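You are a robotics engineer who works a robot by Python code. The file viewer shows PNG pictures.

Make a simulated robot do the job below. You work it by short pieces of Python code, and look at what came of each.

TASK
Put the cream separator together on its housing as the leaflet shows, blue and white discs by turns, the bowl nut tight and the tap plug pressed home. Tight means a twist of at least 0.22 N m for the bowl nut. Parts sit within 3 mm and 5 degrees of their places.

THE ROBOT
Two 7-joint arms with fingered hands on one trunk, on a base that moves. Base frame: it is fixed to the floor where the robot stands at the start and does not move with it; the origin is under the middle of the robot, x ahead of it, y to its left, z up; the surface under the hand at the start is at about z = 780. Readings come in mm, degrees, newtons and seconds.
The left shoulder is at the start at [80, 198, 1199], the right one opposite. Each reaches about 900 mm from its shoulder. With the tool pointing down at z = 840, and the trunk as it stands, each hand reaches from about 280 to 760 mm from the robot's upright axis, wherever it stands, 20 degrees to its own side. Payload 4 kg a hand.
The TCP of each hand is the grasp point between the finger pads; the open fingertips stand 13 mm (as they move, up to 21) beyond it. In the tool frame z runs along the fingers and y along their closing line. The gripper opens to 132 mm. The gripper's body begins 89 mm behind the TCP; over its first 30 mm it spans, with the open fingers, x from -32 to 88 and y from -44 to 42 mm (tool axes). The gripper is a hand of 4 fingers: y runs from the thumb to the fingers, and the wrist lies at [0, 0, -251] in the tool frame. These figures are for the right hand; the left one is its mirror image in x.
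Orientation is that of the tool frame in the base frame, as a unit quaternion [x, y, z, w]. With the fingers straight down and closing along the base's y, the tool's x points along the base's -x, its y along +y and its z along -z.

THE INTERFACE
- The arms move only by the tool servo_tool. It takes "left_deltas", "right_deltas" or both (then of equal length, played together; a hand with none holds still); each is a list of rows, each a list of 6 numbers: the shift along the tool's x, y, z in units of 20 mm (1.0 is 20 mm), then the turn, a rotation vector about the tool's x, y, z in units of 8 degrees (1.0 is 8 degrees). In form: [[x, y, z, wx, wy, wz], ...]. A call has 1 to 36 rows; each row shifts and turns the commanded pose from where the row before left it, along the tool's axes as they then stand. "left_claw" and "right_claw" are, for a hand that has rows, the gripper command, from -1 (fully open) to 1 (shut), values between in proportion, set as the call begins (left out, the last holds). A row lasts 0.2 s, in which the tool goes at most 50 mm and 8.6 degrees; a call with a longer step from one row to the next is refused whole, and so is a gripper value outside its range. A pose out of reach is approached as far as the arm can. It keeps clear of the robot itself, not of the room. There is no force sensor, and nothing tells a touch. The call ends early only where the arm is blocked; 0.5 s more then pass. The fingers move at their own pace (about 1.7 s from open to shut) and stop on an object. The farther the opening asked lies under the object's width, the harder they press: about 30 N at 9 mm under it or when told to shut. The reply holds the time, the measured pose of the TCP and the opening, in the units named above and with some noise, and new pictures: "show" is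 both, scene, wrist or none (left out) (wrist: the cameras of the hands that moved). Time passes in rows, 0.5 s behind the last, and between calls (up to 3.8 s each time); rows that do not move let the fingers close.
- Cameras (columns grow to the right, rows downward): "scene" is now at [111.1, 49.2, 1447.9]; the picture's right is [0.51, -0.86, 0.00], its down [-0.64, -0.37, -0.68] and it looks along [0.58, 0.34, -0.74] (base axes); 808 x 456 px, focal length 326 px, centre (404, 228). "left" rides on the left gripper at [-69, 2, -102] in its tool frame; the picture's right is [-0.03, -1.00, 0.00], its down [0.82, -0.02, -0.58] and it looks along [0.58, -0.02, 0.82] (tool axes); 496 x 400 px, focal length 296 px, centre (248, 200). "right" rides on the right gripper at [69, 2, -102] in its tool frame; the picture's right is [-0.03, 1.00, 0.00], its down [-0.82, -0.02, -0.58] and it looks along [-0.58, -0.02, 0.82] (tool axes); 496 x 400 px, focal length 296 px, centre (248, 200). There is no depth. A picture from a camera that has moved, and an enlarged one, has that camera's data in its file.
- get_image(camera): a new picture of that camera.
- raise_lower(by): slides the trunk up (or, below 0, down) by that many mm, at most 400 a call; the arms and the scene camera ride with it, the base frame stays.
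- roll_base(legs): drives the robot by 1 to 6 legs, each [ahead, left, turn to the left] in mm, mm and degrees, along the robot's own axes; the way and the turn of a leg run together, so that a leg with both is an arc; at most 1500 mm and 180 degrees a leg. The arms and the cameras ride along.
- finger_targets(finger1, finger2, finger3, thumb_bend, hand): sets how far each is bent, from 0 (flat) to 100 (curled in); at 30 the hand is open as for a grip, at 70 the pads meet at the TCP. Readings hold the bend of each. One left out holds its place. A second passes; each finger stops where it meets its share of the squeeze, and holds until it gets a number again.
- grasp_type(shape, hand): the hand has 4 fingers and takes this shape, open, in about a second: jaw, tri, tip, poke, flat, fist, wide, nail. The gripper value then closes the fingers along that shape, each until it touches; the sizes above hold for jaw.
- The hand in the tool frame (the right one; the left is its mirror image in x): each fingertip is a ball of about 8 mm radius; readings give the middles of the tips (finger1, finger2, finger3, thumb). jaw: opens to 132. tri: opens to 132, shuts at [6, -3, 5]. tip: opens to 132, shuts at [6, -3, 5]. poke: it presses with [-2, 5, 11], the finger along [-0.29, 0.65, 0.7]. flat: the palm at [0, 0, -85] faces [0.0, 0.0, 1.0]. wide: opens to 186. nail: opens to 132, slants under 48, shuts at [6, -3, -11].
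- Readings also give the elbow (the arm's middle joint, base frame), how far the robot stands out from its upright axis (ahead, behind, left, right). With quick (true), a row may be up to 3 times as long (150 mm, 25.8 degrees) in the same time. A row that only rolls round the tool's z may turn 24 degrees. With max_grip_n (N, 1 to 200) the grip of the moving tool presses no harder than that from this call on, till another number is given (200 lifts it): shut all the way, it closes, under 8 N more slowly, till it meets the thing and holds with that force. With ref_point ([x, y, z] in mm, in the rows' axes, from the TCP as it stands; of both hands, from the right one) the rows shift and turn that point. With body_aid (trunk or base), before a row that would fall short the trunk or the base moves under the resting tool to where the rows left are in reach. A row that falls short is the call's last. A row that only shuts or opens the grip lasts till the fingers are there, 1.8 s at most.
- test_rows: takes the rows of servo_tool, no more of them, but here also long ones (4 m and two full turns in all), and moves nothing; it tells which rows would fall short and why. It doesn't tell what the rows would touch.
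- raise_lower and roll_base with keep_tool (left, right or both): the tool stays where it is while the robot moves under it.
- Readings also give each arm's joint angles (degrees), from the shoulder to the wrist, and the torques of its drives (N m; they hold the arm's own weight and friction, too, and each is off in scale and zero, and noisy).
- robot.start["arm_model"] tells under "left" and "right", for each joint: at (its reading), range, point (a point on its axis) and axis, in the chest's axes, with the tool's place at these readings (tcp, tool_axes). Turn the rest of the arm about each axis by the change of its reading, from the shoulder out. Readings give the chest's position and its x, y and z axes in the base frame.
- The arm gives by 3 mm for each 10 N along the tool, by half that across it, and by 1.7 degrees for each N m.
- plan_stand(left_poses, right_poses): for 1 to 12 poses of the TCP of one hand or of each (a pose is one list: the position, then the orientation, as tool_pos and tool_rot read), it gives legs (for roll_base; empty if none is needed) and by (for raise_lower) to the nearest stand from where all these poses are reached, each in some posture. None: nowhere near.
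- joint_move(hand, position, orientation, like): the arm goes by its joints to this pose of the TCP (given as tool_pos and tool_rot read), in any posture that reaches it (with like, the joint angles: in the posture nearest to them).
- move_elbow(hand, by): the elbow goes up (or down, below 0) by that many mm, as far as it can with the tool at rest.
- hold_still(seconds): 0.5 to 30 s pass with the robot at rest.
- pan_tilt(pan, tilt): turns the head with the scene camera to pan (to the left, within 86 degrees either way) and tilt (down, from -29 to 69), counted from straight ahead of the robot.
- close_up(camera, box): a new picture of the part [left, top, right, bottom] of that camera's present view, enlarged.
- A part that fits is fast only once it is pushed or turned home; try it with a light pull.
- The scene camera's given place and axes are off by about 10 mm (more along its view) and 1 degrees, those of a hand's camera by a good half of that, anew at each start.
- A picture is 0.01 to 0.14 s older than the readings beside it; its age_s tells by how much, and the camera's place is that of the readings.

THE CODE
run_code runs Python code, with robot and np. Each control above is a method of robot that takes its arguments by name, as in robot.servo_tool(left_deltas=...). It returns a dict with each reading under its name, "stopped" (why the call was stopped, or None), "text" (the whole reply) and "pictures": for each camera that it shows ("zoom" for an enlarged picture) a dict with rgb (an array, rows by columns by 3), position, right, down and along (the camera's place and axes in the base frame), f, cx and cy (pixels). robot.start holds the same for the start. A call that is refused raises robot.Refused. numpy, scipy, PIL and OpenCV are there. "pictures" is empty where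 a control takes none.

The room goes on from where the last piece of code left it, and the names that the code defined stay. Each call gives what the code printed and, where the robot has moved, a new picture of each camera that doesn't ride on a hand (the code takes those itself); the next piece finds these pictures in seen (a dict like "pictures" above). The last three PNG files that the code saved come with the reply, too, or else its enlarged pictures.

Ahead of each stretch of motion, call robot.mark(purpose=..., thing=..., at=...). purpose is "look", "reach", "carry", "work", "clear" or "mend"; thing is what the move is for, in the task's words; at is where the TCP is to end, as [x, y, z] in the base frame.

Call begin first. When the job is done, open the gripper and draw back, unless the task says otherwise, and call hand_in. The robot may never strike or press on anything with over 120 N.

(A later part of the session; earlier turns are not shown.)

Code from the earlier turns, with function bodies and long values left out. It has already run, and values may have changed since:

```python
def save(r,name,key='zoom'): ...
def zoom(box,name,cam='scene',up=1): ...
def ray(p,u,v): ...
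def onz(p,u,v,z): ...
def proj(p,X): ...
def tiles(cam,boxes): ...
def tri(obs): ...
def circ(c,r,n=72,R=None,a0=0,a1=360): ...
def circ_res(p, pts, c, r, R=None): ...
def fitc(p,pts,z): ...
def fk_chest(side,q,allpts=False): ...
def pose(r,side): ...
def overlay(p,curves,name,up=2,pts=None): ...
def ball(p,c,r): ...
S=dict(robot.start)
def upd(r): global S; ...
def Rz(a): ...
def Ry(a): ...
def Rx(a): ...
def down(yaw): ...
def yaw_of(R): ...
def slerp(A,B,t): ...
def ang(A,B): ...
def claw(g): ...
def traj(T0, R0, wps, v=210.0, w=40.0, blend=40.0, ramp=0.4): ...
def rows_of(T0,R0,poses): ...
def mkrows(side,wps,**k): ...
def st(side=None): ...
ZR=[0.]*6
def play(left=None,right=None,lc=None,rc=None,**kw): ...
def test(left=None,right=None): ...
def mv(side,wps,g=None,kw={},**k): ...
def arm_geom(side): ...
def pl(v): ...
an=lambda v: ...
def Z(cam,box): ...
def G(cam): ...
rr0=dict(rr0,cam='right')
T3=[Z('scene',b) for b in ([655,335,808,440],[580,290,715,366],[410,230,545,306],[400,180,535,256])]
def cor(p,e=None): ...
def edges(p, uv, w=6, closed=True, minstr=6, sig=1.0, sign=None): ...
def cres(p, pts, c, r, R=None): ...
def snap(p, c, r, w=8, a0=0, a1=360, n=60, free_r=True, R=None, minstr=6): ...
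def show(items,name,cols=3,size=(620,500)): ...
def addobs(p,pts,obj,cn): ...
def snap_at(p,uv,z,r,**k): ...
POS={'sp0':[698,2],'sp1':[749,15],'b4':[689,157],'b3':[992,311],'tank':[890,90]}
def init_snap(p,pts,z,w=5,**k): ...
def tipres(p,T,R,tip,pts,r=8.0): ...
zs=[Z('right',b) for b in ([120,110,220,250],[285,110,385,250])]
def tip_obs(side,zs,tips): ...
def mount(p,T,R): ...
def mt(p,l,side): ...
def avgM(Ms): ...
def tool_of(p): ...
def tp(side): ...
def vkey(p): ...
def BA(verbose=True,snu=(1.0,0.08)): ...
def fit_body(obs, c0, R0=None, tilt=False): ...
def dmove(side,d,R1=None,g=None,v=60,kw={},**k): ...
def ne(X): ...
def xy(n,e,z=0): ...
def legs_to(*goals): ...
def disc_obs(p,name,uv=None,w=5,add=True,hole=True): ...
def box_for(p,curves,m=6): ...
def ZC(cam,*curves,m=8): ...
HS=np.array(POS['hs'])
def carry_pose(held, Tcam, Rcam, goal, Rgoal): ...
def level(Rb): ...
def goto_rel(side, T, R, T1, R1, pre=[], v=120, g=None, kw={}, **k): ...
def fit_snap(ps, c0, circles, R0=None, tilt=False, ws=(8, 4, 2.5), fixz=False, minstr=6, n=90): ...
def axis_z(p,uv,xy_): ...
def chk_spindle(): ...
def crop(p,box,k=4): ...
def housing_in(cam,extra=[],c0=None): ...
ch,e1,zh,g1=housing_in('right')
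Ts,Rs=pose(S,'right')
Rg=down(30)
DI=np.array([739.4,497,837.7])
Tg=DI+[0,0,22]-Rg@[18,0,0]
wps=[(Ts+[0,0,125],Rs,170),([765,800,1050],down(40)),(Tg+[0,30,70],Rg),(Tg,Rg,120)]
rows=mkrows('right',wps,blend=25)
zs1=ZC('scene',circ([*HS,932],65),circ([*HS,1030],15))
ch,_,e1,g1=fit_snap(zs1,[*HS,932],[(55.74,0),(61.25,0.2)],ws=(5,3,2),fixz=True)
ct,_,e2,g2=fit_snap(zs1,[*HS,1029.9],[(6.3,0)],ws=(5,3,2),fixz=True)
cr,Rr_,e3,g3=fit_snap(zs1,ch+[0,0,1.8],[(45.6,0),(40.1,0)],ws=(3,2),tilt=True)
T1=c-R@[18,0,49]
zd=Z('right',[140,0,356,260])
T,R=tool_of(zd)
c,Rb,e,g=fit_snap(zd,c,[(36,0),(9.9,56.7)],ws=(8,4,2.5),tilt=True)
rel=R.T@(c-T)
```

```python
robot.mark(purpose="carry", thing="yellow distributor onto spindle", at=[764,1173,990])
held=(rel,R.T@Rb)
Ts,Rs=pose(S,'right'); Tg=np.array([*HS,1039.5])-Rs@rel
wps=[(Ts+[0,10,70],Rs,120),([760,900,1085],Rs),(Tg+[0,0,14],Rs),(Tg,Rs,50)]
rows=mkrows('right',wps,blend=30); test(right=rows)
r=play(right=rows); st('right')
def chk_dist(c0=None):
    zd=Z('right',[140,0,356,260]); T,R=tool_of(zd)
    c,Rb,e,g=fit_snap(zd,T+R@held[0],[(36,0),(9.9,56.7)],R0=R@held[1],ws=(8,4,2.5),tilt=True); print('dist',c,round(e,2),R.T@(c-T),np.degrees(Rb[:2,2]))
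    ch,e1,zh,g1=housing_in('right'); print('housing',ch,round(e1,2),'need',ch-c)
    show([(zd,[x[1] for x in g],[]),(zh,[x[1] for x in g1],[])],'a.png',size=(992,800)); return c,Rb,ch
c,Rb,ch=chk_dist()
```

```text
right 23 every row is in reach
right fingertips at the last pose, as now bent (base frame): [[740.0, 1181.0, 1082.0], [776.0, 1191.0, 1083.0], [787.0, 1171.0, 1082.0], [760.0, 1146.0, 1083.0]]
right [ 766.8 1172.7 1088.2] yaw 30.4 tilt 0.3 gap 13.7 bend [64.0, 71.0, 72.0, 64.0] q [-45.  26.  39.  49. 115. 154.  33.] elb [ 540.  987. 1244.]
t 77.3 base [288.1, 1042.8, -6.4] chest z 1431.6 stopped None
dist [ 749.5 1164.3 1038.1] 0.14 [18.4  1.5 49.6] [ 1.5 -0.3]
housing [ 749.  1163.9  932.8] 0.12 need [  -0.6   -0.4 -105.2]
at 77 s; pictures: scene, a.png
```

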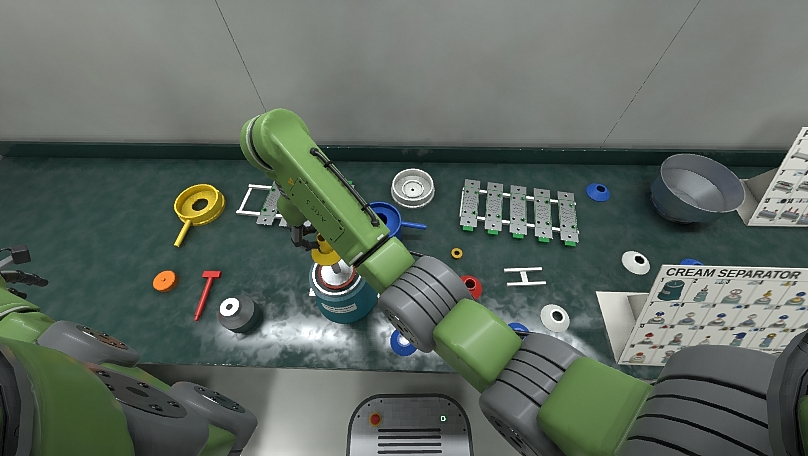

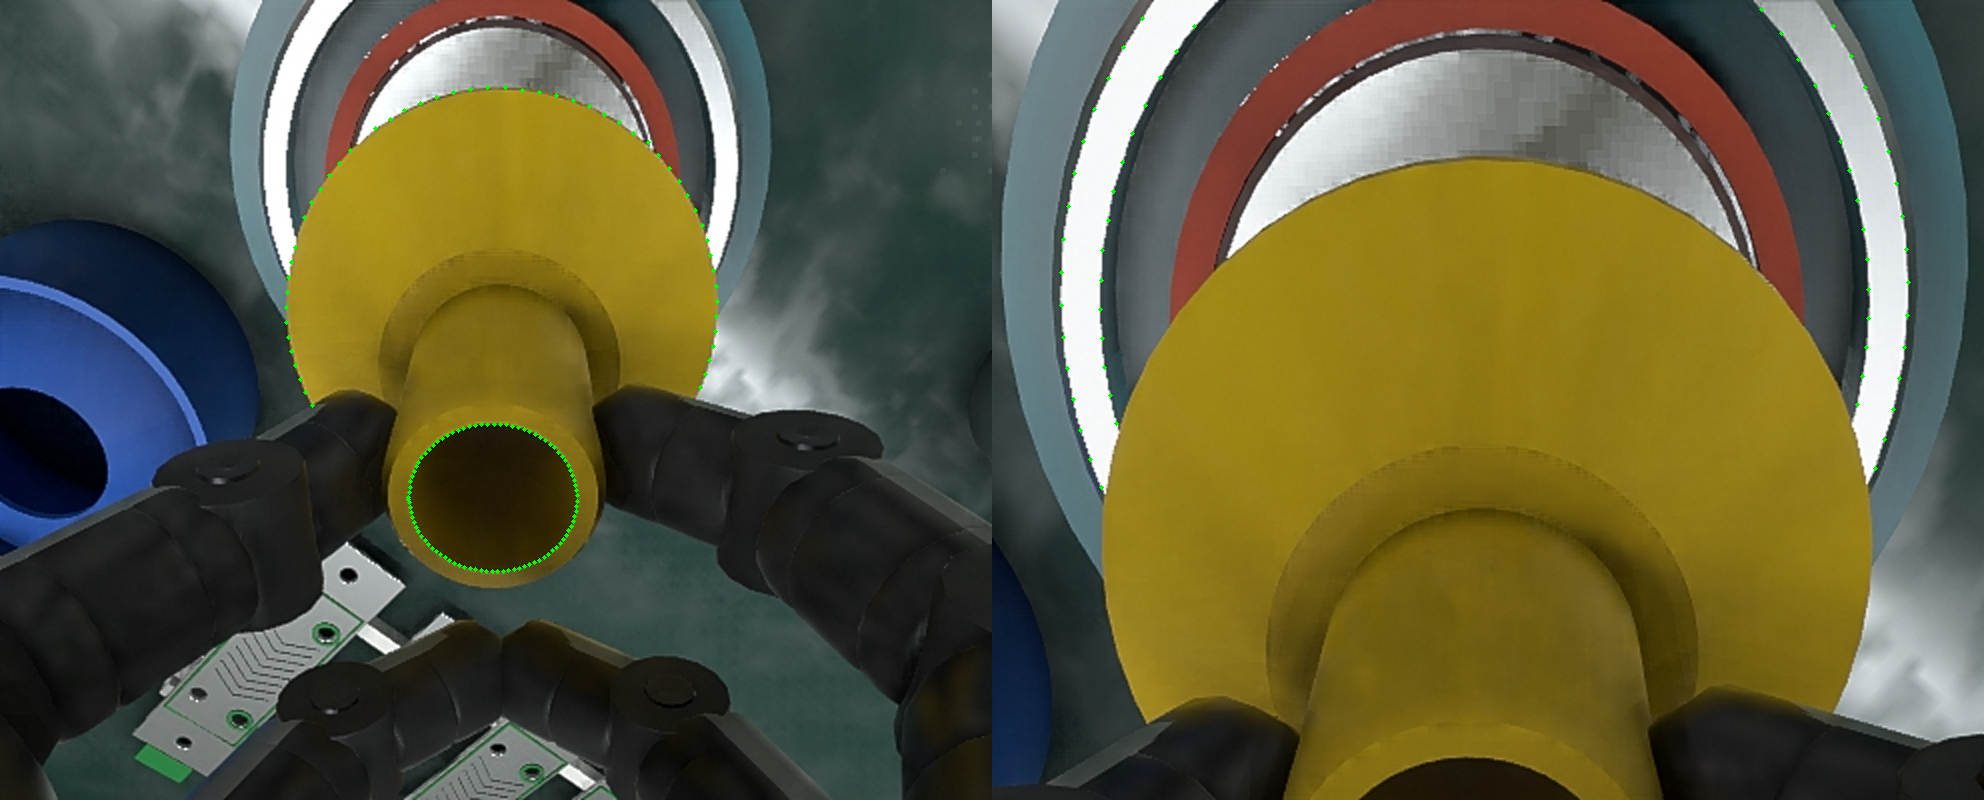

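```python
T,R=tp('right'); held=(R.T@(c-T),R.T@Rb)
T1,R1=carry_pose(held,T,R,np.array([ch[0],ch[1],c[2]-48]),level(Rb)@Rb)
r=goto_rel('right',T,R,T1,R1,pre=[(T1+[0,0,42],R1,25)],v=55,blend=3)
st('right'); c,Rb,ch=chk_dist()
```

```text
right [ 763.3 1170.9 1040. ] yaw 30.1 tilt 1.3 gap 13.7 bend [64.0, 71.0, 72.0, 64.0] q [-45.  25.  30.  57. 122. 144.  42.] elb [ 527.  986. 1214.]
t 79.6 base [288.2, 1042.8, -6.4] chest z 1431.6 stopped None
dist [ 748.8 1162.4  989.8] 0.16 [18.1  1.6 49.5] [-0.6 -0.5]
housing [ 748.8 1162.7  932.6] 0.15 need [  0.    0.4 -57.2]
at 80 s; pictures: scene, a.png
```

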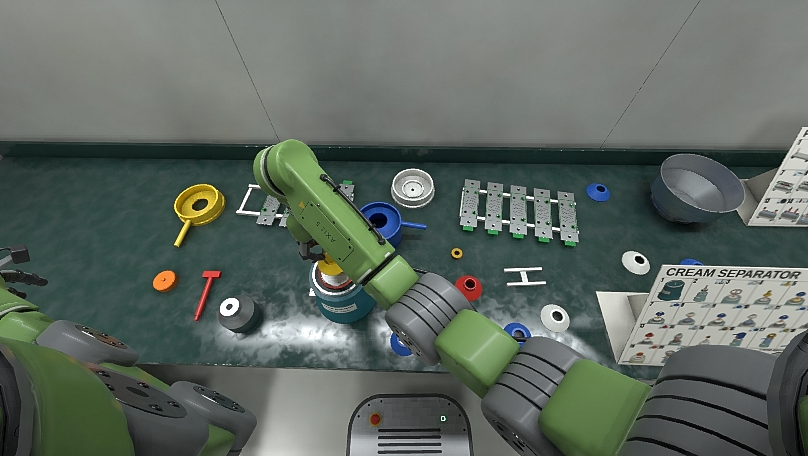

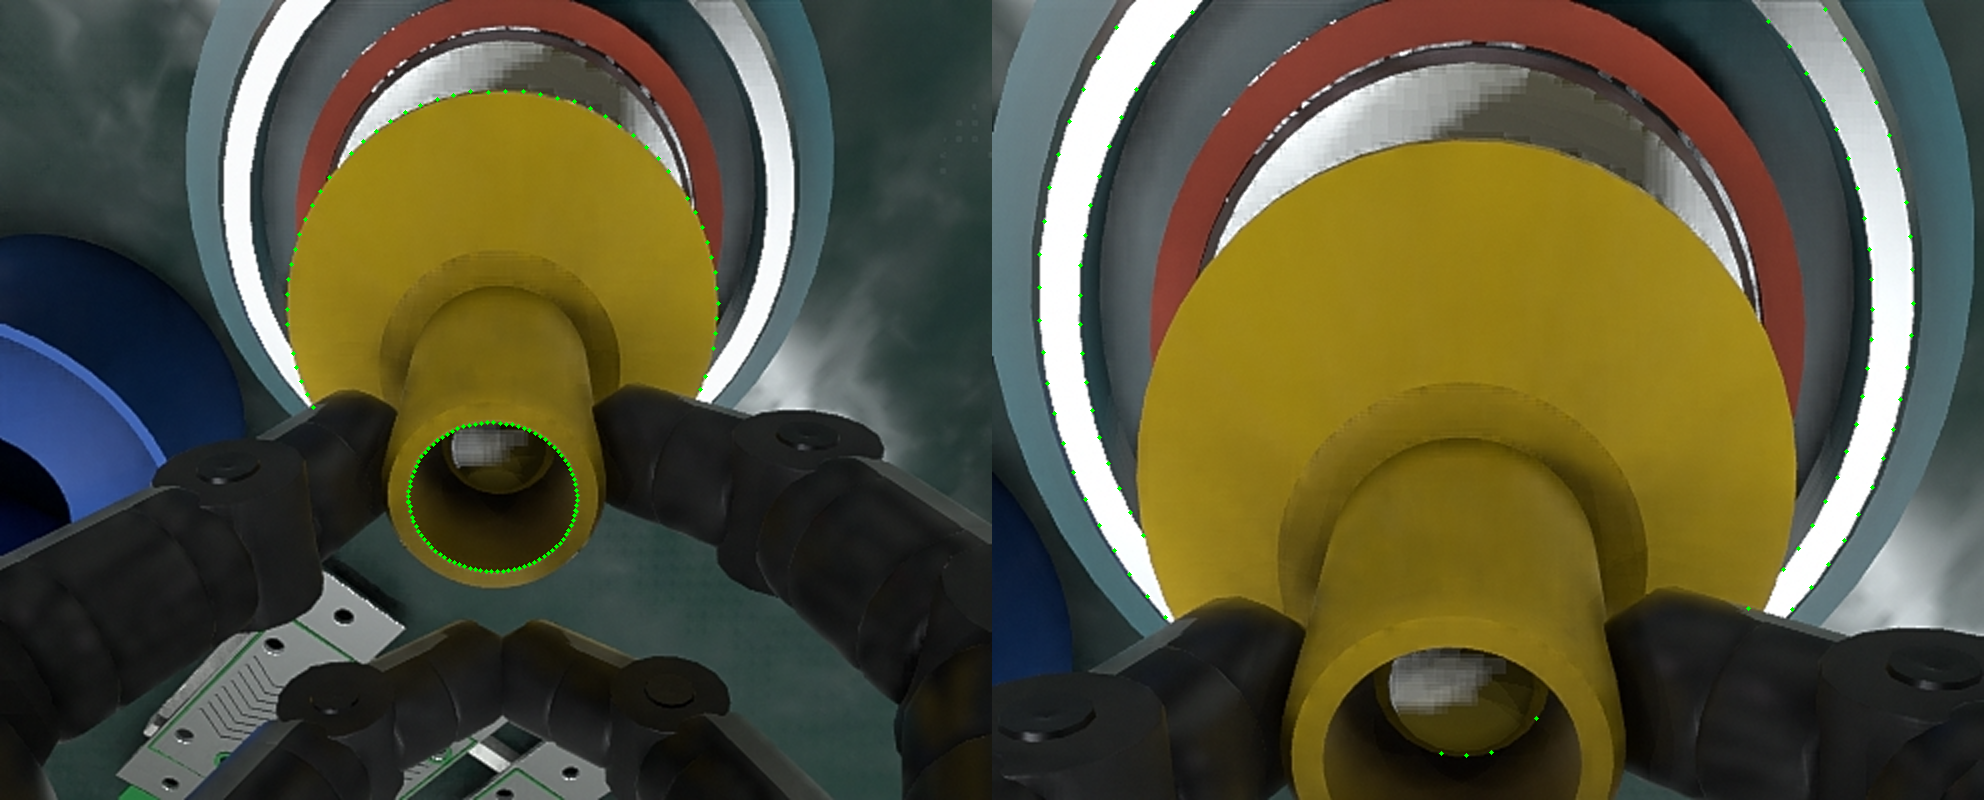

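```python
r=dmove('right',[0.2,0.4,-50.5],v=45)
st('right'); print(S['right_joint torques']); c,Rb,ch=chk_dist()
```

```text
right [ 764.1 1172.5  990.6] yaw 30.1 tilt 1.3 gap 13.7 bend [64.0, 71.0, 72.0, 64.0] q [-45.  26.  22.  58. 131. 132.  50.] elb [ 520.  983. 1195.]
t 81.6 base [288.2, 1042.8, -6.4] chest z 1431.6 stopped None
[-1.96, 20.42, 17.77, 8.09, -0.17, 0.16, -0.21]
dist [ 748.7 1161.8  938.4] 0.24 [19.   0.2 49.6] [-0.3  1.3]
housing [ 748.7 1163.5  931. ] 0.15 need [ 0.   1.7 -7.4]
at 82 s; pictures: scene, a.png
```

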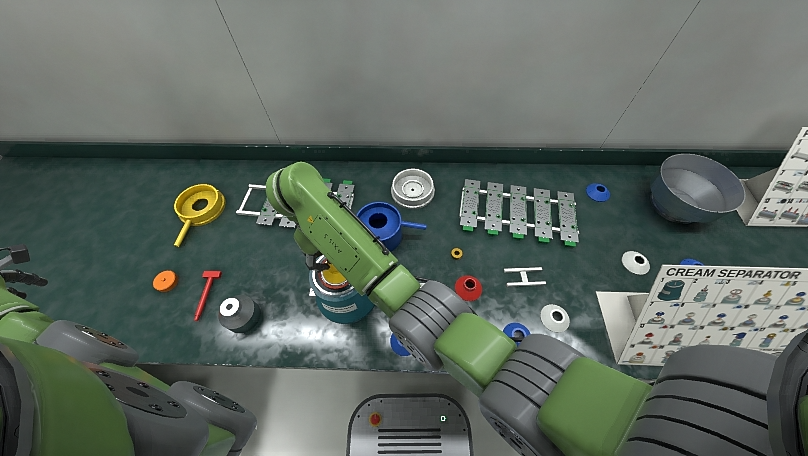

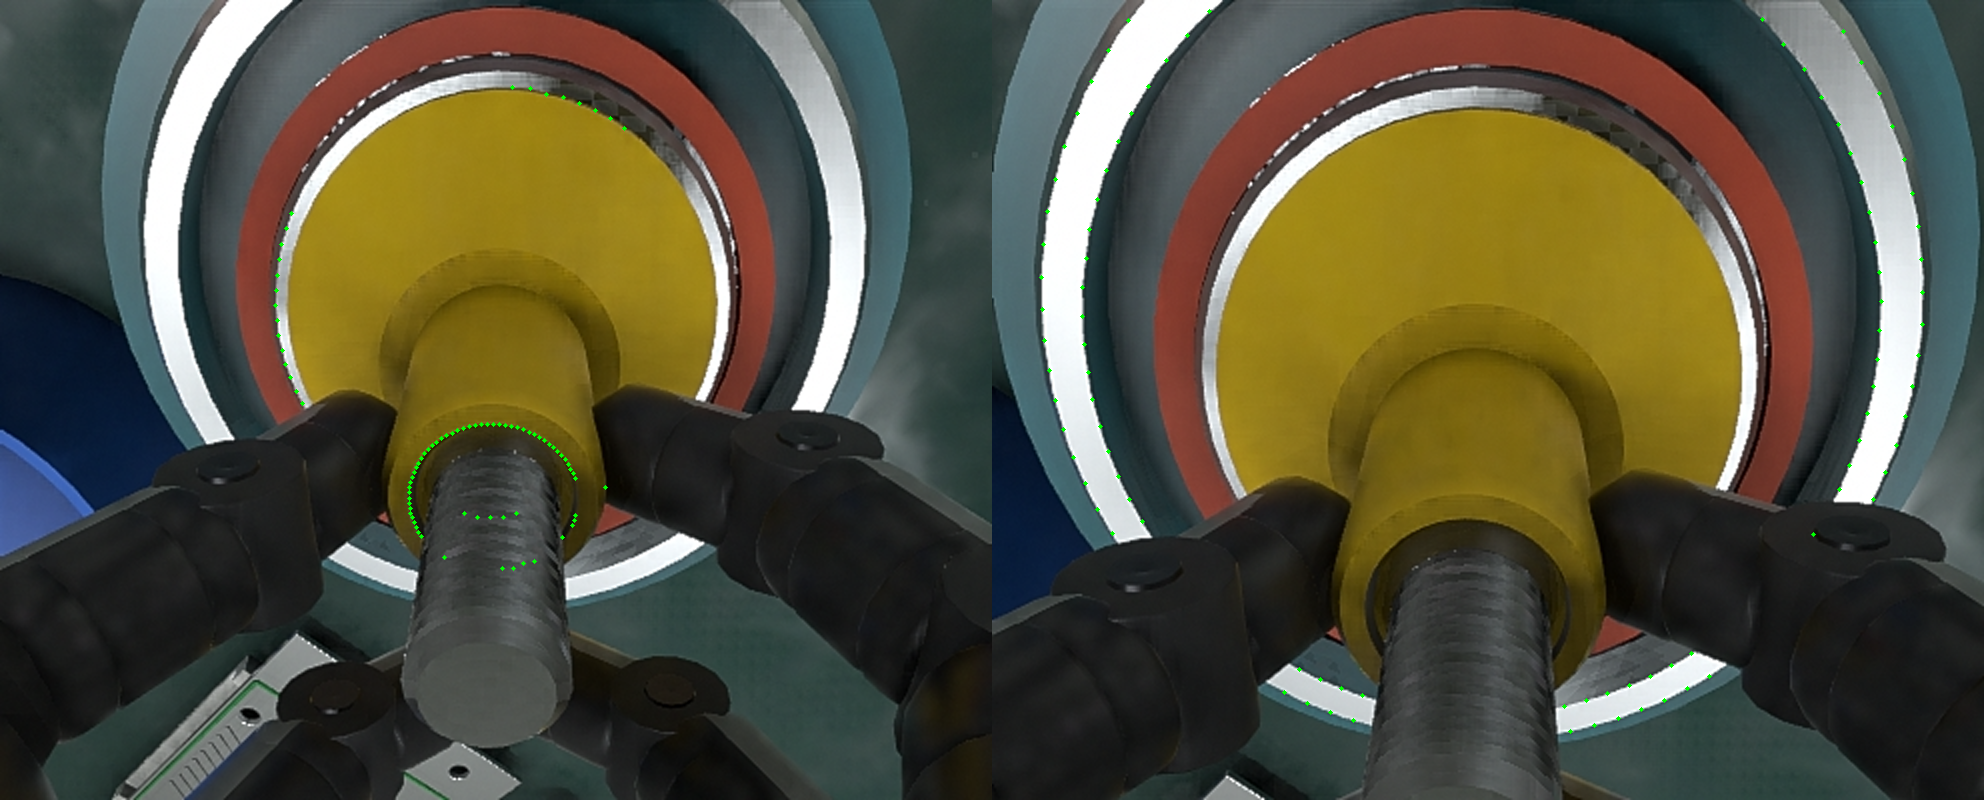

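```python
def in_tool_x(p,uv,x):
    T,R=tool_of(p); o,d=ray(cor(p),*uv); o=R.T@(o-T); d=R.T@d; return o+d*(x-o[0])/d[0]
for x in (27,28,29):
    print(x,in_tool_x(zs[1],((1820-992)/2,192/2),x),in_tool_x(zs[0],(181/2,253/2),x),'| open',in_tool_x(dict(rr0),(470,152),x),in_tool_x(dict(rr0),(27,160),x))
zf=Z('scene',[0,235,90,315]); zf2=crop(T3[0],[540,220,808,380],4)
show([(zf,[],[]),(zf2,[],[])],'a.png',size=(1000,600))
```

```text
27 [ 27.   48.3 -13.3] [ 27.  -41.7 -16.4] | open [ 27.   68.7 -20.4] [ 27.  -68.9 -19. ]
28 [ 28.   47.3 -15.4] [ 28.  -40.7 -18.4] | open [ 28.   67.2 -22.3] [ 28.  -67.2 -20.9]
29 [ 29.   46.2 -17.5] [ 29.  -39.6 -20.4] | open [ 29.   65.6 -24.2] [ 29.  -65.5 -22.9]
at 82 s; pictures: a.png
```

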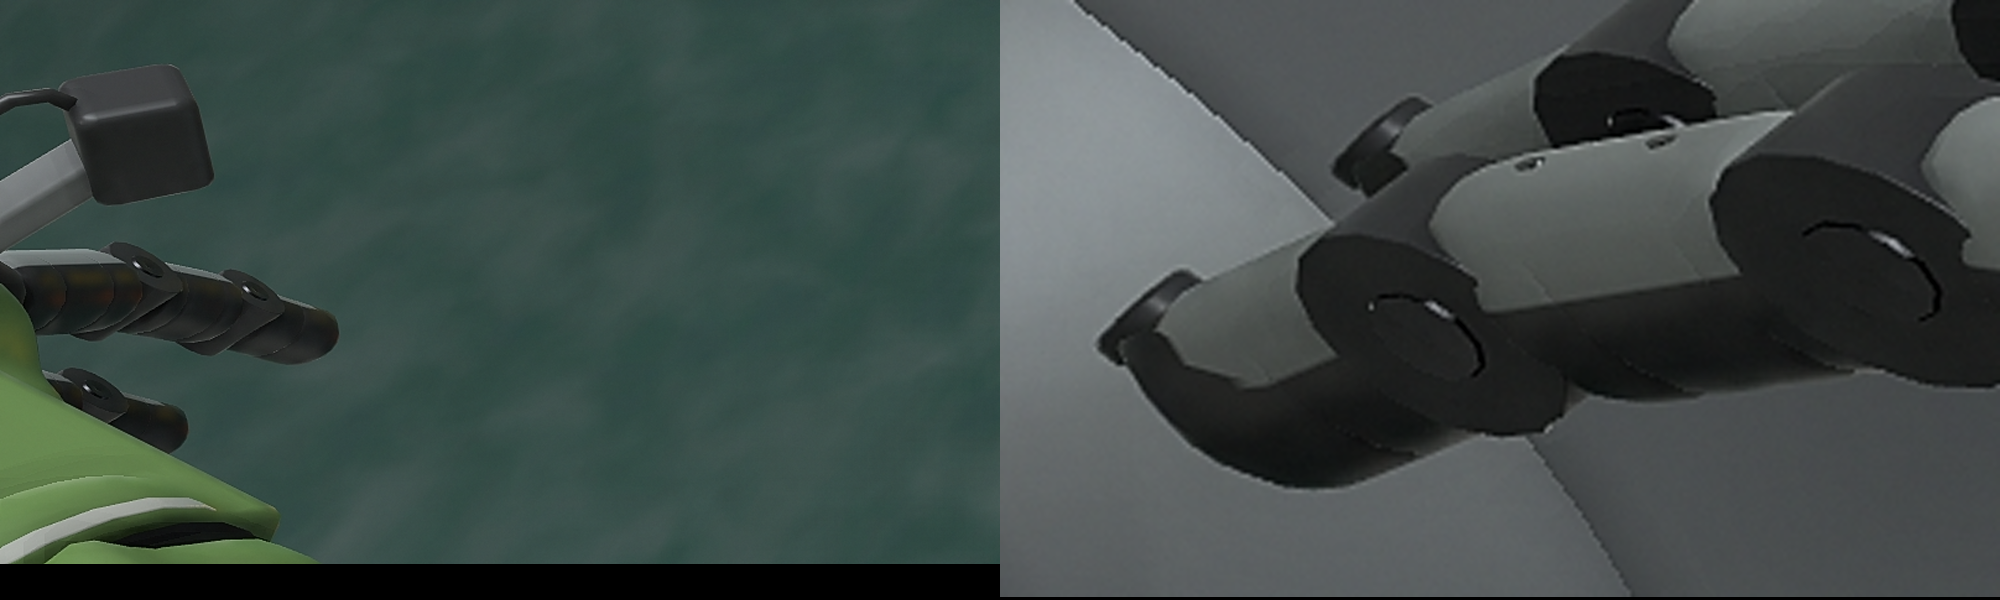

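```python
robot.mark(purpose="clear", thing="yellow distributor", at=[764,1172,1065])
r=play(right=[ZR],rc=claw(50))
print(S['right_fingertips'])
robot.mark(purpose="reach", thing="blue disc 1", at=[596,1018,794])
Ts,Rs=pose(S,'right'); B1=np.array([*POS['b1'],781.3])
wps=[(Ts+[0,0,85],down(30),170),(B1+[20,20,230],down(30)),(B1+[0,0,50],down(30),170)]
rows=mkrows('right',wps,blend=25); test(right=rows)
```

```text
[[17.6, 34.2, 4.1], [-18.1, 33.0, 5.2], [-17.9, -32.1, 5.4], [17.6, -32.9, 4.9]]
right 15 every row is in reach
right fingertips at the last pose, as now bent (base frame): [[565.0, 1038.0, 825.0], [596.0, 1056.0, 825.0], [629.0, 998.0, 825.0], [598.0, 980.0, 825.0]]
at 83 s; pictures: scene
```

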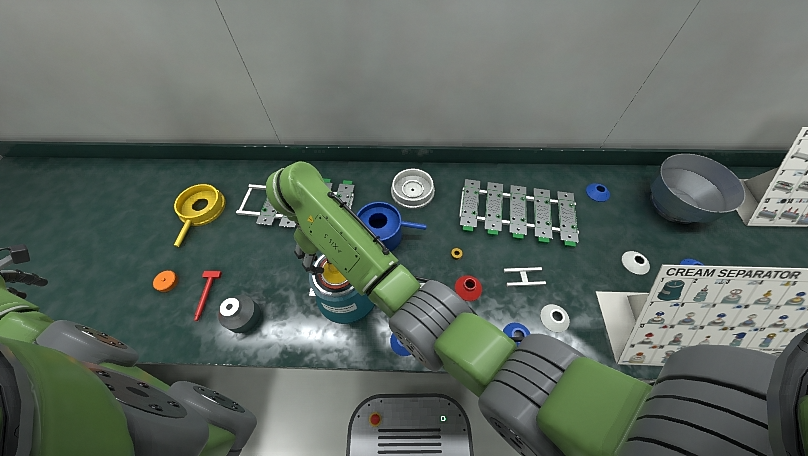

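```python
r=play(right=rows,rc=claw(82)); st('right')
def see_disc(side,c0,R0=None,tilt=False,ws=(12,5,2.5),save=None,box=None):
    zd=ZC(side,circ(c0,46),circ(np.array(c0)+[0,0,19],24)) if box is None else Z(side,box); T,R=tool_of(zd)
    c,Rb,e,g=fit_snap(zd,c0,[(13.9,19.05)],R0=R0,ws=ws[:2],fixz=True)
    c,Rb,e,g=fit_snap(zd,c,[(37.95,0),(13.9,19.05),(18.97,19.05)],R0=R0,ws=ws[1:],tilt=tilt,minstr=5)
    print('disc',c,'err %.2f n %d'%(e,sum(len(x[1]) for x in g)),'in tool',R.T@(c-T),'tilt',np.degrees(Rb[:2,2]))
    if save: show([(zd,[x[1] for x in g],[])],save,size=(992,800))
    return c,Rb,T,R
c,Rb,T,R=see_disc('right',B1,save='a.png')
zs1=ZC('scene',circ([*HS,932],65),circ([*HS,1030],15)); show([(zs1,[],[])],'b.png',size=(808,456))
```

```text
right [ 597.5 1018.1  832.3] yaw 30.0 tilt 0.0 gap 81.0 bend [46.0, 45.0, 45.0, 46.0] q [-42. -18.  23.  87. 143. 112.  59.] elb [ 347.  839. 1110.]
t 87.2 base [288.2, 1042.8, -6.4] chest z 1432.6 stopped None
disc [ 598.2 1017.1  780.3] err 0.08 n 264 in tool [-0.6  0.2 48.1] tilt [0. 0.]
at 87 s; pictures: scene, a.png, b.png
```

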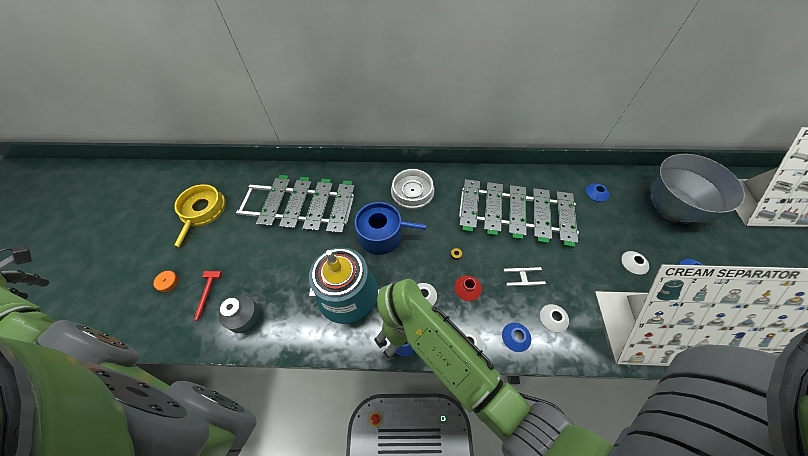

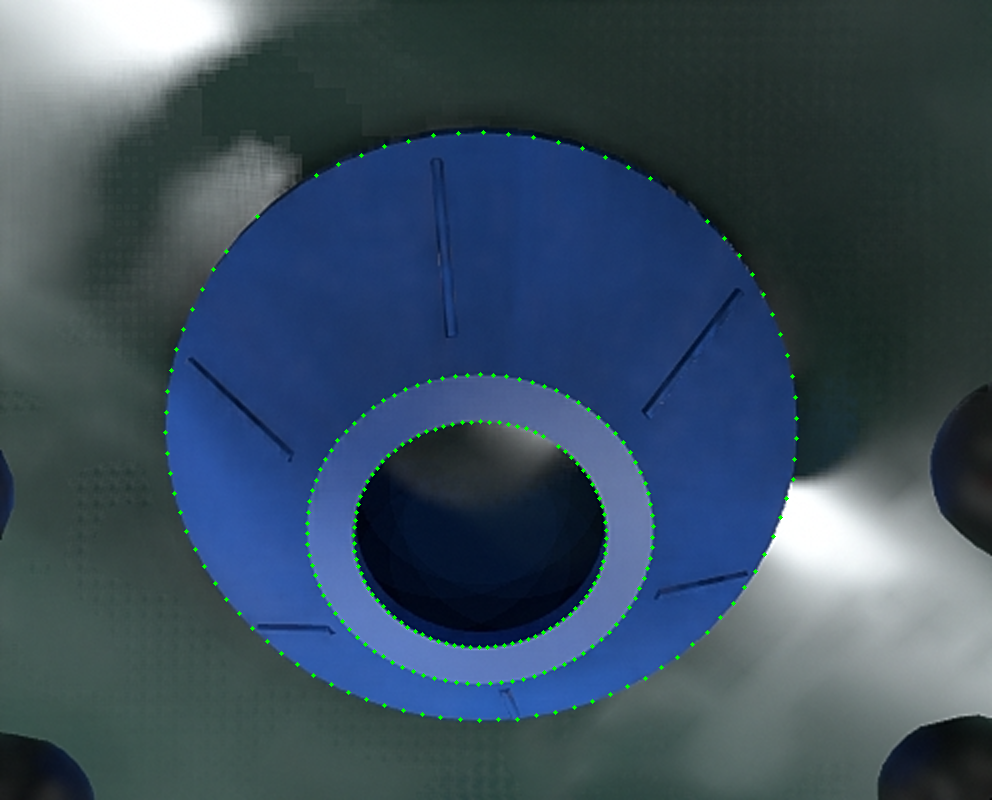

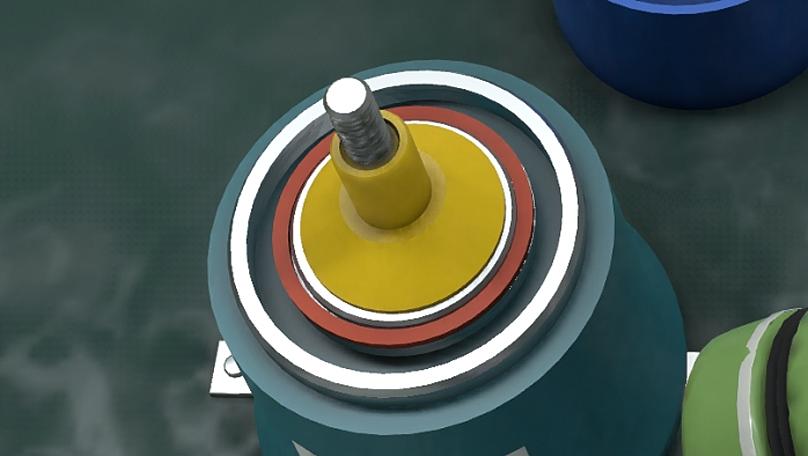

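```python
tq0=np.array(S['right_joint torques'])
T1=c+[0,0,10.0]
r=goto_rel('right',T,R,T1,down(30),v=55)
print(S['right_fingertips'],np.array(S['right_joint torques'])-tq0)
c,Rb,T,R=see_disc('right',c,ws=(6,4,2.5))
r=play(right=[ZR],rc=1.0,max_grip_n=5)
st('right'); print(S['right_fingertips'],np.array(S['right_joint torques'])-tq0)
c,Rb,T,R=see_disc('right',c,ws=(6,4,2.5),save='a.png',box=[110,50,390,280],tilt=True)
```

```text
[[18.3, 49.1, 5.5], [-18.1, 49.0, 5.6], [-18.1, -49.0, 5.0], [18.0, -48.4, 5.6]] [ 0.9 -1.7 -3.7 -3.3  0.1 -0.2 -0.1]
disc [ 596.7 1018.8  781.5] err 0.09 n 256 in tool [ 0.5  0.2 11.6] tilt [0. 0.]
right [ 597.6 1019.3  793.9] yaw 29.9 tilt 0.3 gap 59.0 bend [52.0, 52.0, 52.0, 53.0] q [-42. -14.  18.  82. 148. 103.  63.] elb [ 351.  840. 1104.]
t 90.5 base [288.2, 1042.8, -6.4] chest z 1433.0 stopped None
[[18.2, 39.2, 4.6], [-18.6, 37.9, 4.7], [-18.0, -37.8, 4.8], [18.6, -37.6, 6.4]] [-0.7 -1.6 -3.  -3.   0.1 -0.   0.1]
disc [ 596.3 1020.1  781.5] err 0.08 n 236 in tool [ 0.3  1.6 11.6] tilt [0.  0.1]
at 91 s; pictures: scene, a.png
```

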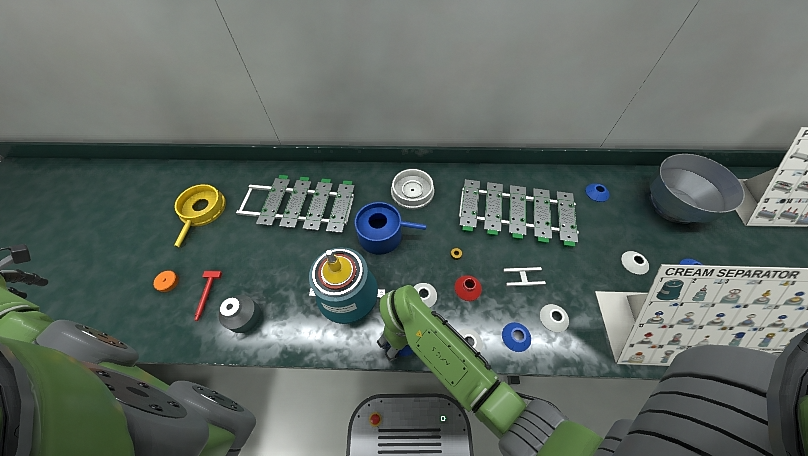

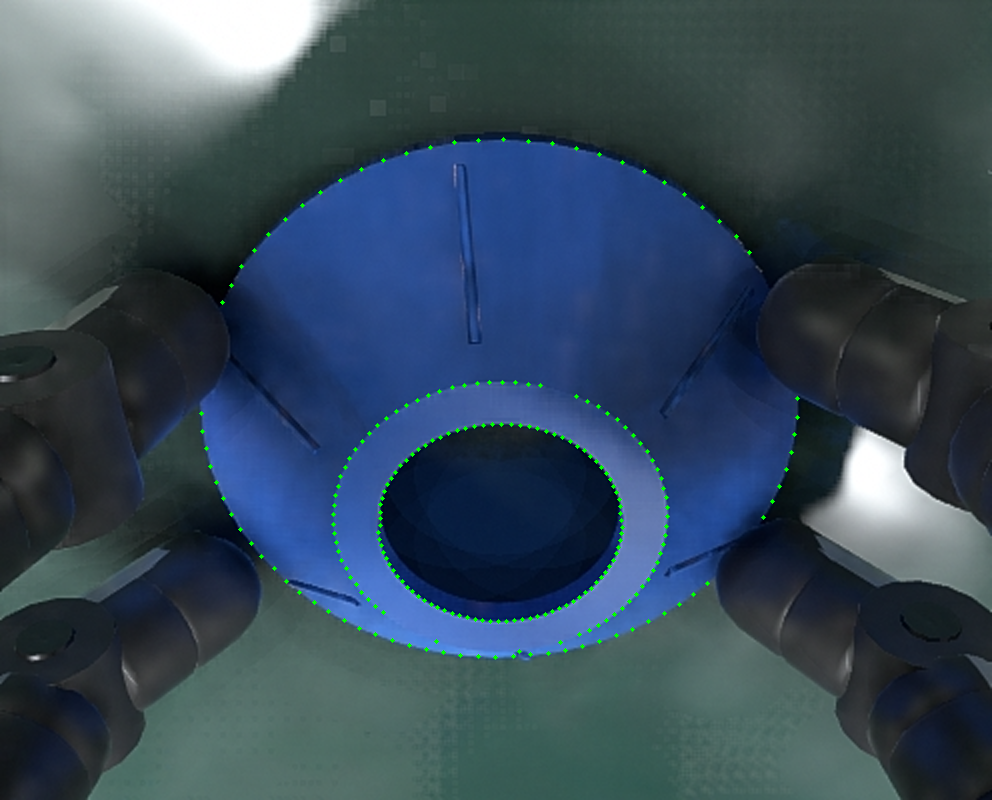

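```python
robot.mark(purpose="carry", thing="blue disc 1 onto distributor", at=[748,1164,1000])
r=dmove('right',[0,0,20],v=25)
st('right'); print(S['right_fingertips'])
T,R=tp('right')
p=G('right'); show([(p,[],[circ(c,37.95)])],'a.png',size=(992,800))
```

```text
right [ 596.8 1017.   811.6] yaw 29.9 tilt 0.3 gap 52.5 bend [55.0, 54.0, 54.0, 54.0] q [-42. -16.  20.  85. 146. 107.  61.] elb [ 348.  839. 1106.]
t 92.2 base [288.1, 1042.8, -6.4] chest z 1431.1 stopped None
[[18.4, 34.0, 5.6], [-18.4, 33.1, 5.4], [-18.5, -34.6, 5.0], [19.3, -33.2, 4.7]]
at 92 s; pictures: scene, a.png
```

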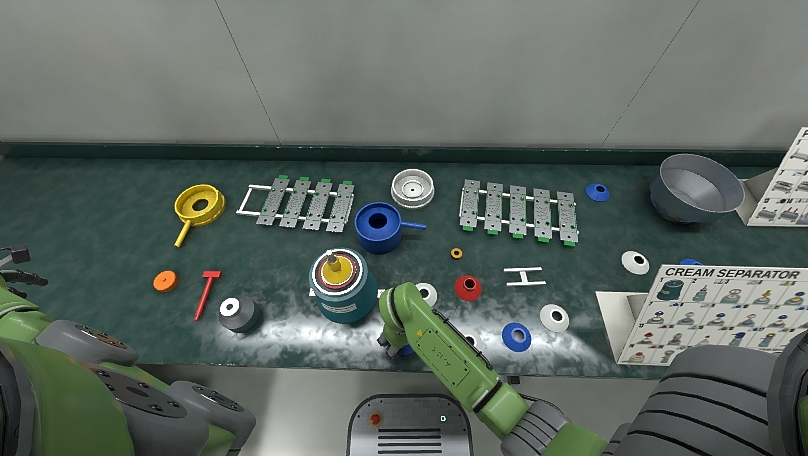

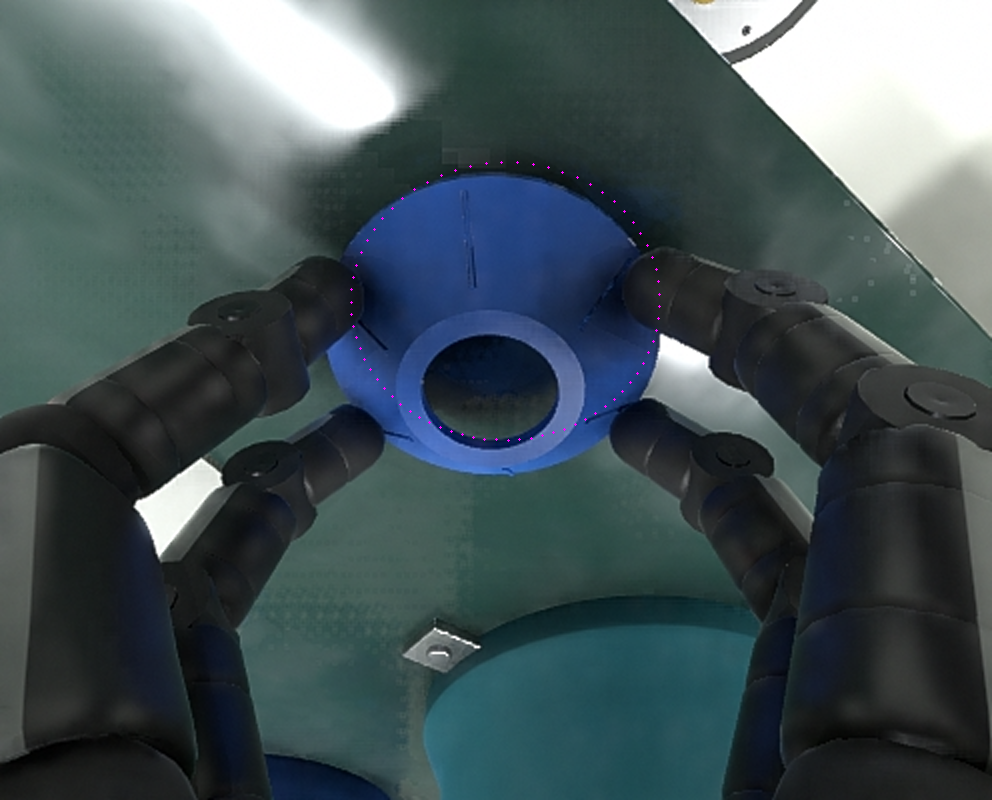

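```python
c1,Rb,T,R=see_disc('right',T+R@[0,0,14.5],ws=(8,4,2.5),box=[110,50,390,280],tilt=True)
r=upd(robot.hold_still(seconds=1.0)); print(S['right_fingertips'],S['right_finger_gap'])
c2,Rb,T,R=see_disc('right',c1,ws=(8,4,2.5),box=[110,50,390,280],tilt=True,save='a.png')
```

```text
disc [ 596.9 1016.8  796. ] err 0.08 n 229 in tool [ 0.3 -0.6 14. ] tilt [-0.7 -1.2]
[[18.4, 34.0, 5.6], [-18.4, 33.1, 5.4], [-18.5, -34.6, 5.0], [19.3, -33.2, 4.7]] 52.5
disc [ 596.9 1016.9  796. ] err 0.08 n 232 in tool [ 0.3 -0.6 14. ] tilt [-0.6 -1.2]
at 93 s; pictures: scene, a.png
```

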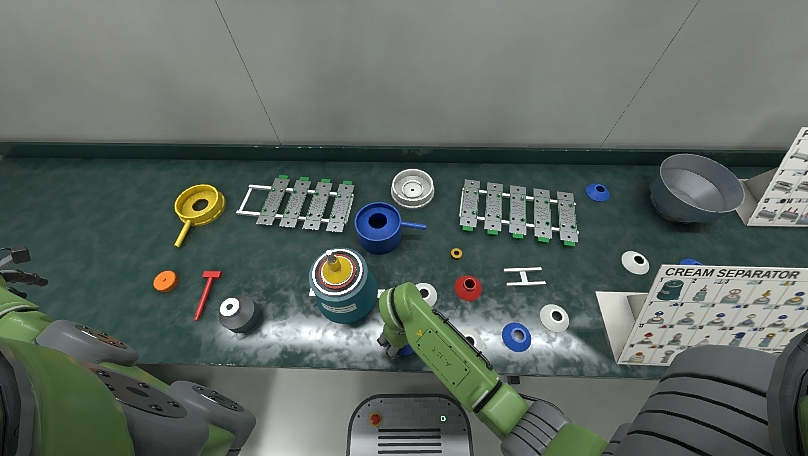

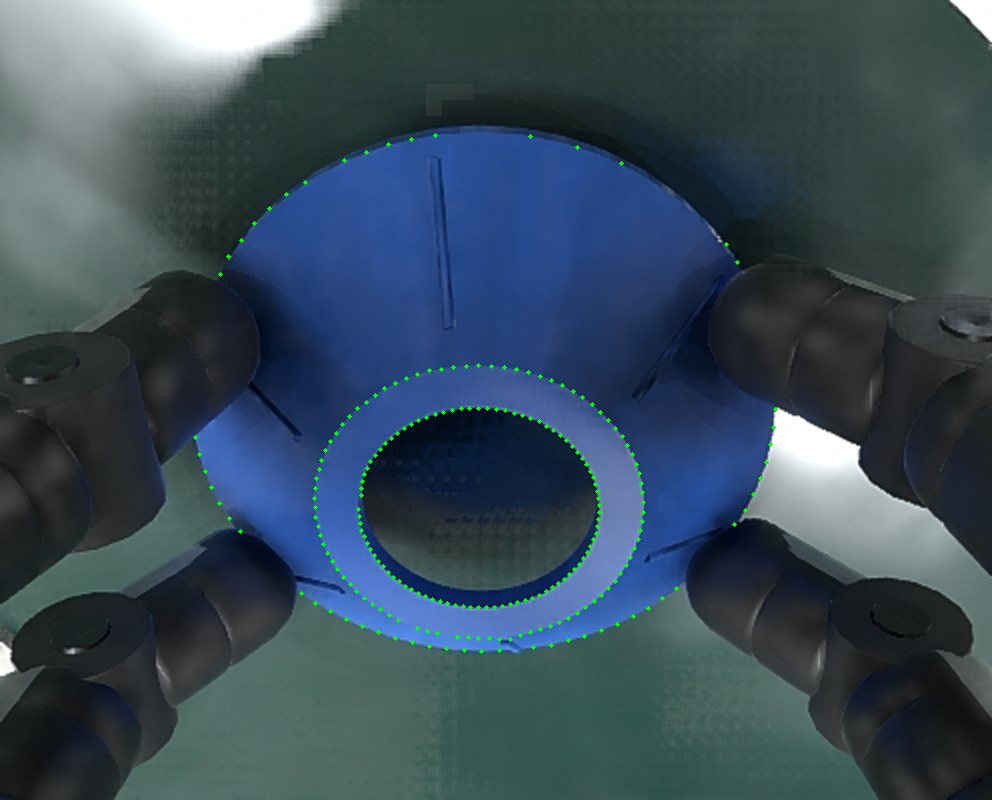

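```python
def carry_disc(side,held,Rt,via,z_stop=986,v=160):
    Ts,Rs=pose(S,side); Tg=np.array([*HS,z_stop])-Rt@held[0]
    wps=via+[(np.r_[Tg[:2],1082],Rt,v),(Tg,Rt,100)]
    rows=mkrows(side,wps,blend=24,ramp=0.5,v=v); return rows
def disc_over(side,held,save='a.png'):
    T,R=tp(side)
    c,Rb,T,R=see_disc(side,T+R@held[0],R0=R@held[1],ws=(8,4,2.5),box=[110,50,390,280],tilt=True)
    ch,e1,zh,g1=housing_in(side); print('housing',ch,round(e1,2),'need',ch-c)
    if save: show([(zh,[x[1] for x in g1],[])],save,size=(744,600))
    return c,Rb,T,R,ch
held=(R.T@(c2-T),R.T@Rb)
Rt=level(Rb)@R
rows=carry_disc('right',held,Rt,[([620,1040,1050],Rt)]); test(right=rows)
r=play(right=rows); st('right')
c,Rb,T,R,ch=disc_over('right',held)
```

```text
right 20 every row is in reach
right fingertips at the last pose, as now bent (base frame): [[715.0, 1186.0, 995.0], [746.0, 1204.0, 995.0], [780.0, 1145.0, 995.0], [747.0, 1128.0, 996.0]]
right [ 748.5 1166.9 1002.2] yaw 29.8 tilt 0.9 gap 0.0 bend [71.0, 71.0, 71.0, 70.0] q [-46.  18.  43.  42. 132. 130.  52.] elb [ 514.  973. 1221.]
t 97.6 base [288.1, 1042.8, -6.4] chest z 1433.5 stopped None
disc [ 748.3 1165.1  987.1] err 0.46 n 36 in tool [ 0.2 -0.4 14. ] tilt [-2.7  1.9]
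housing [ 749.6 1163.7  931.3] 0.13 need [  1.3  -1.4 -55.9]
at 98 s; pictures: scene, a.png
```

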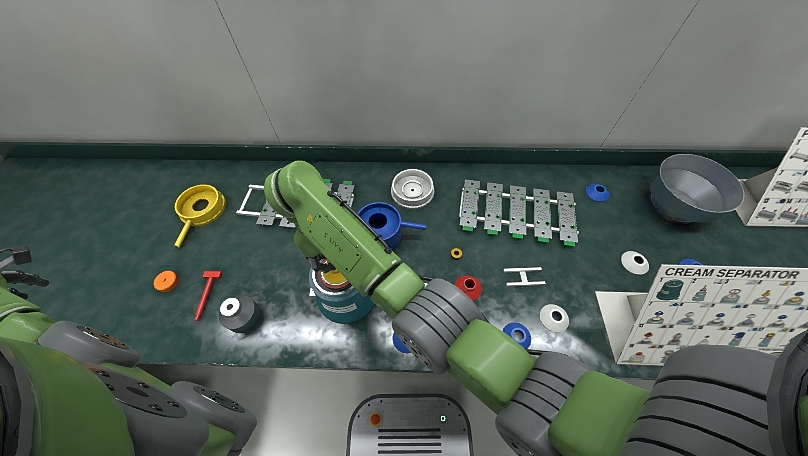

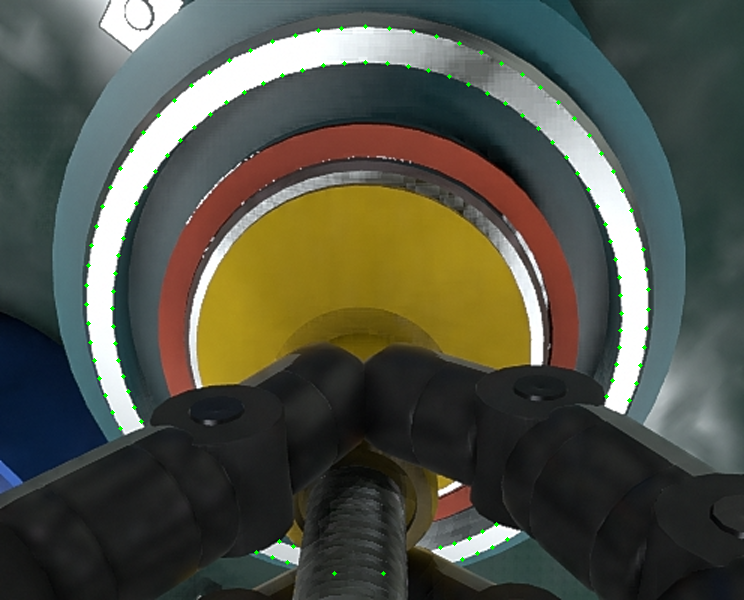

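```python
z=Z('scene',[360,310,450,370]); show([(z,[],[circ(B1,38)])],'a.png',size=(808,456))
print(S['right_fingertips'])
```

```text
[[17.2, 5.2, 4.0], [-17.7, 5.7, 5.3], [-17.7, -6.2, 6.6], [19.2, -6.1, 5.6]]
at 98 s; pictures: a.png
```

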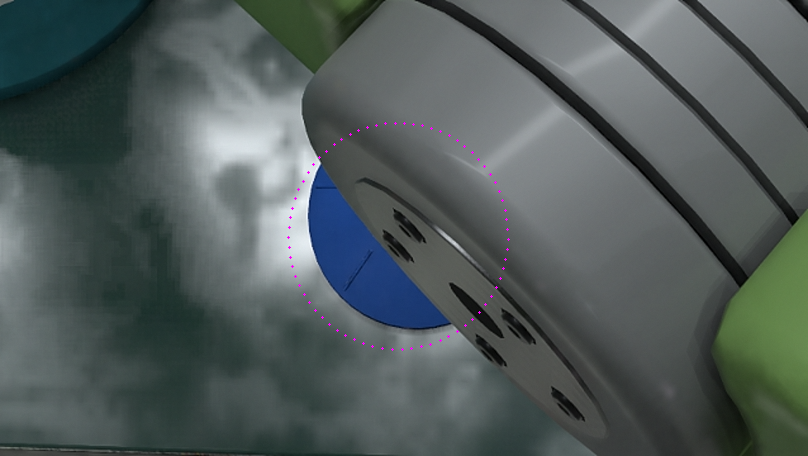

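```python
cB,_,e,g=fit_snap(z,B1+[6,-6,0],[(37.95,0,90,200)],ws=(14,5,2.5),fixz=True); print(cB,e)
robot.mark(purpose="mend", thing="blue disc 1", at=[*cB[:2],794])
r=play(right=[ZR],rc=claw(40))
Ts,Rs=pose(S,'right')
wps=[(Ts+[0,0,75],down(30),170),(cB+[20,20,230],down(30)),(cB+[0,0,45],down(30),170)]
r=mv('right',wps,g=80,blend=25); st('right')
c,Rb,T,R=see_disc('right',cB)
r=goto_rel('right',T,R,c+[0,0,10.0],down(30),v=55)
c,Rb,T,R=see_disc('right',c,ws=(6,4,2.5))
tq0=np.array(S['right_joint torques'])
r=play(right=[ZR],rc=1.0,max_grip_n=20)
print(S['right_fingertips'],S['right_finger_gap'],np.array(S['right_joint torques'])-tq0)
c,Rb,T,R=see_disc('right',c,ws=(6,4,2.5),box=[110,50,390,280],tilt=True)
r=play(right=[ZR]*2)
print(S['right_fingertips'],S['right_finger_gap'],np.array(S['right_joint torques'])-tq0)
c,Rb,T,R=see_disc('right',c,ws=(6,4,2.5),save='a.png',box=[110,50,390,280],tilt=True)
```

```text
[ 601.6 1010.7  781.3] 0.11419220319257567
right [ 602.5 1010.6  828. ] yaw 30.1 tilt 0.1 gap 78.3 bend [46.0, 46.0, 46.0, 47.0] q [-40. -26.  40.  74. 146. 107.  60.] elb [ 350.  839. 1121.]
t 102.7 base [288.2, 1042.8, -6.4] chest z 1428.2 stopped None
disc [ 603.4 1012.9  781.8] err 0.07 n 269 in tool [-2.3  1.1 44.3] tilt [0. 0.]
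disc [ 603.9 1011.1  780.6] err 0.11 n 248 in tool [-0.1 -0.3 11.9] tilt [0. 0.]
[[18.0, 37.0, 5.0], [-17.6, 38.7, 5.1], [-17.2, -32.6, 5.4], [17.8, -33.2, 3.9]] 52.9 [-0.4 -0.8  0.7 -0.3 -0.   0.2  0.1]
disc [ 603.6 1013.8  780.5] err 0.08 n 229 in tool [-0.9  2.2 12. ] tilt [-0.   0.1]
[[18.4, 36.2, 5.4], [-18.4, 36.6, 4.8], [-17.9, -32.2, 4.7], [19.1, -31.8, 5.2]] 51.7 [-0.6 -0.3  0.1  0.7  0.1  0.1  0.1]
disc [ 603.5 1013.8  780.8] err 0.09 n 227 in tool [-0.7  2.1 12.1] tilt [-0.   0.1]
at 106 s; pictures: scene, a.png
```

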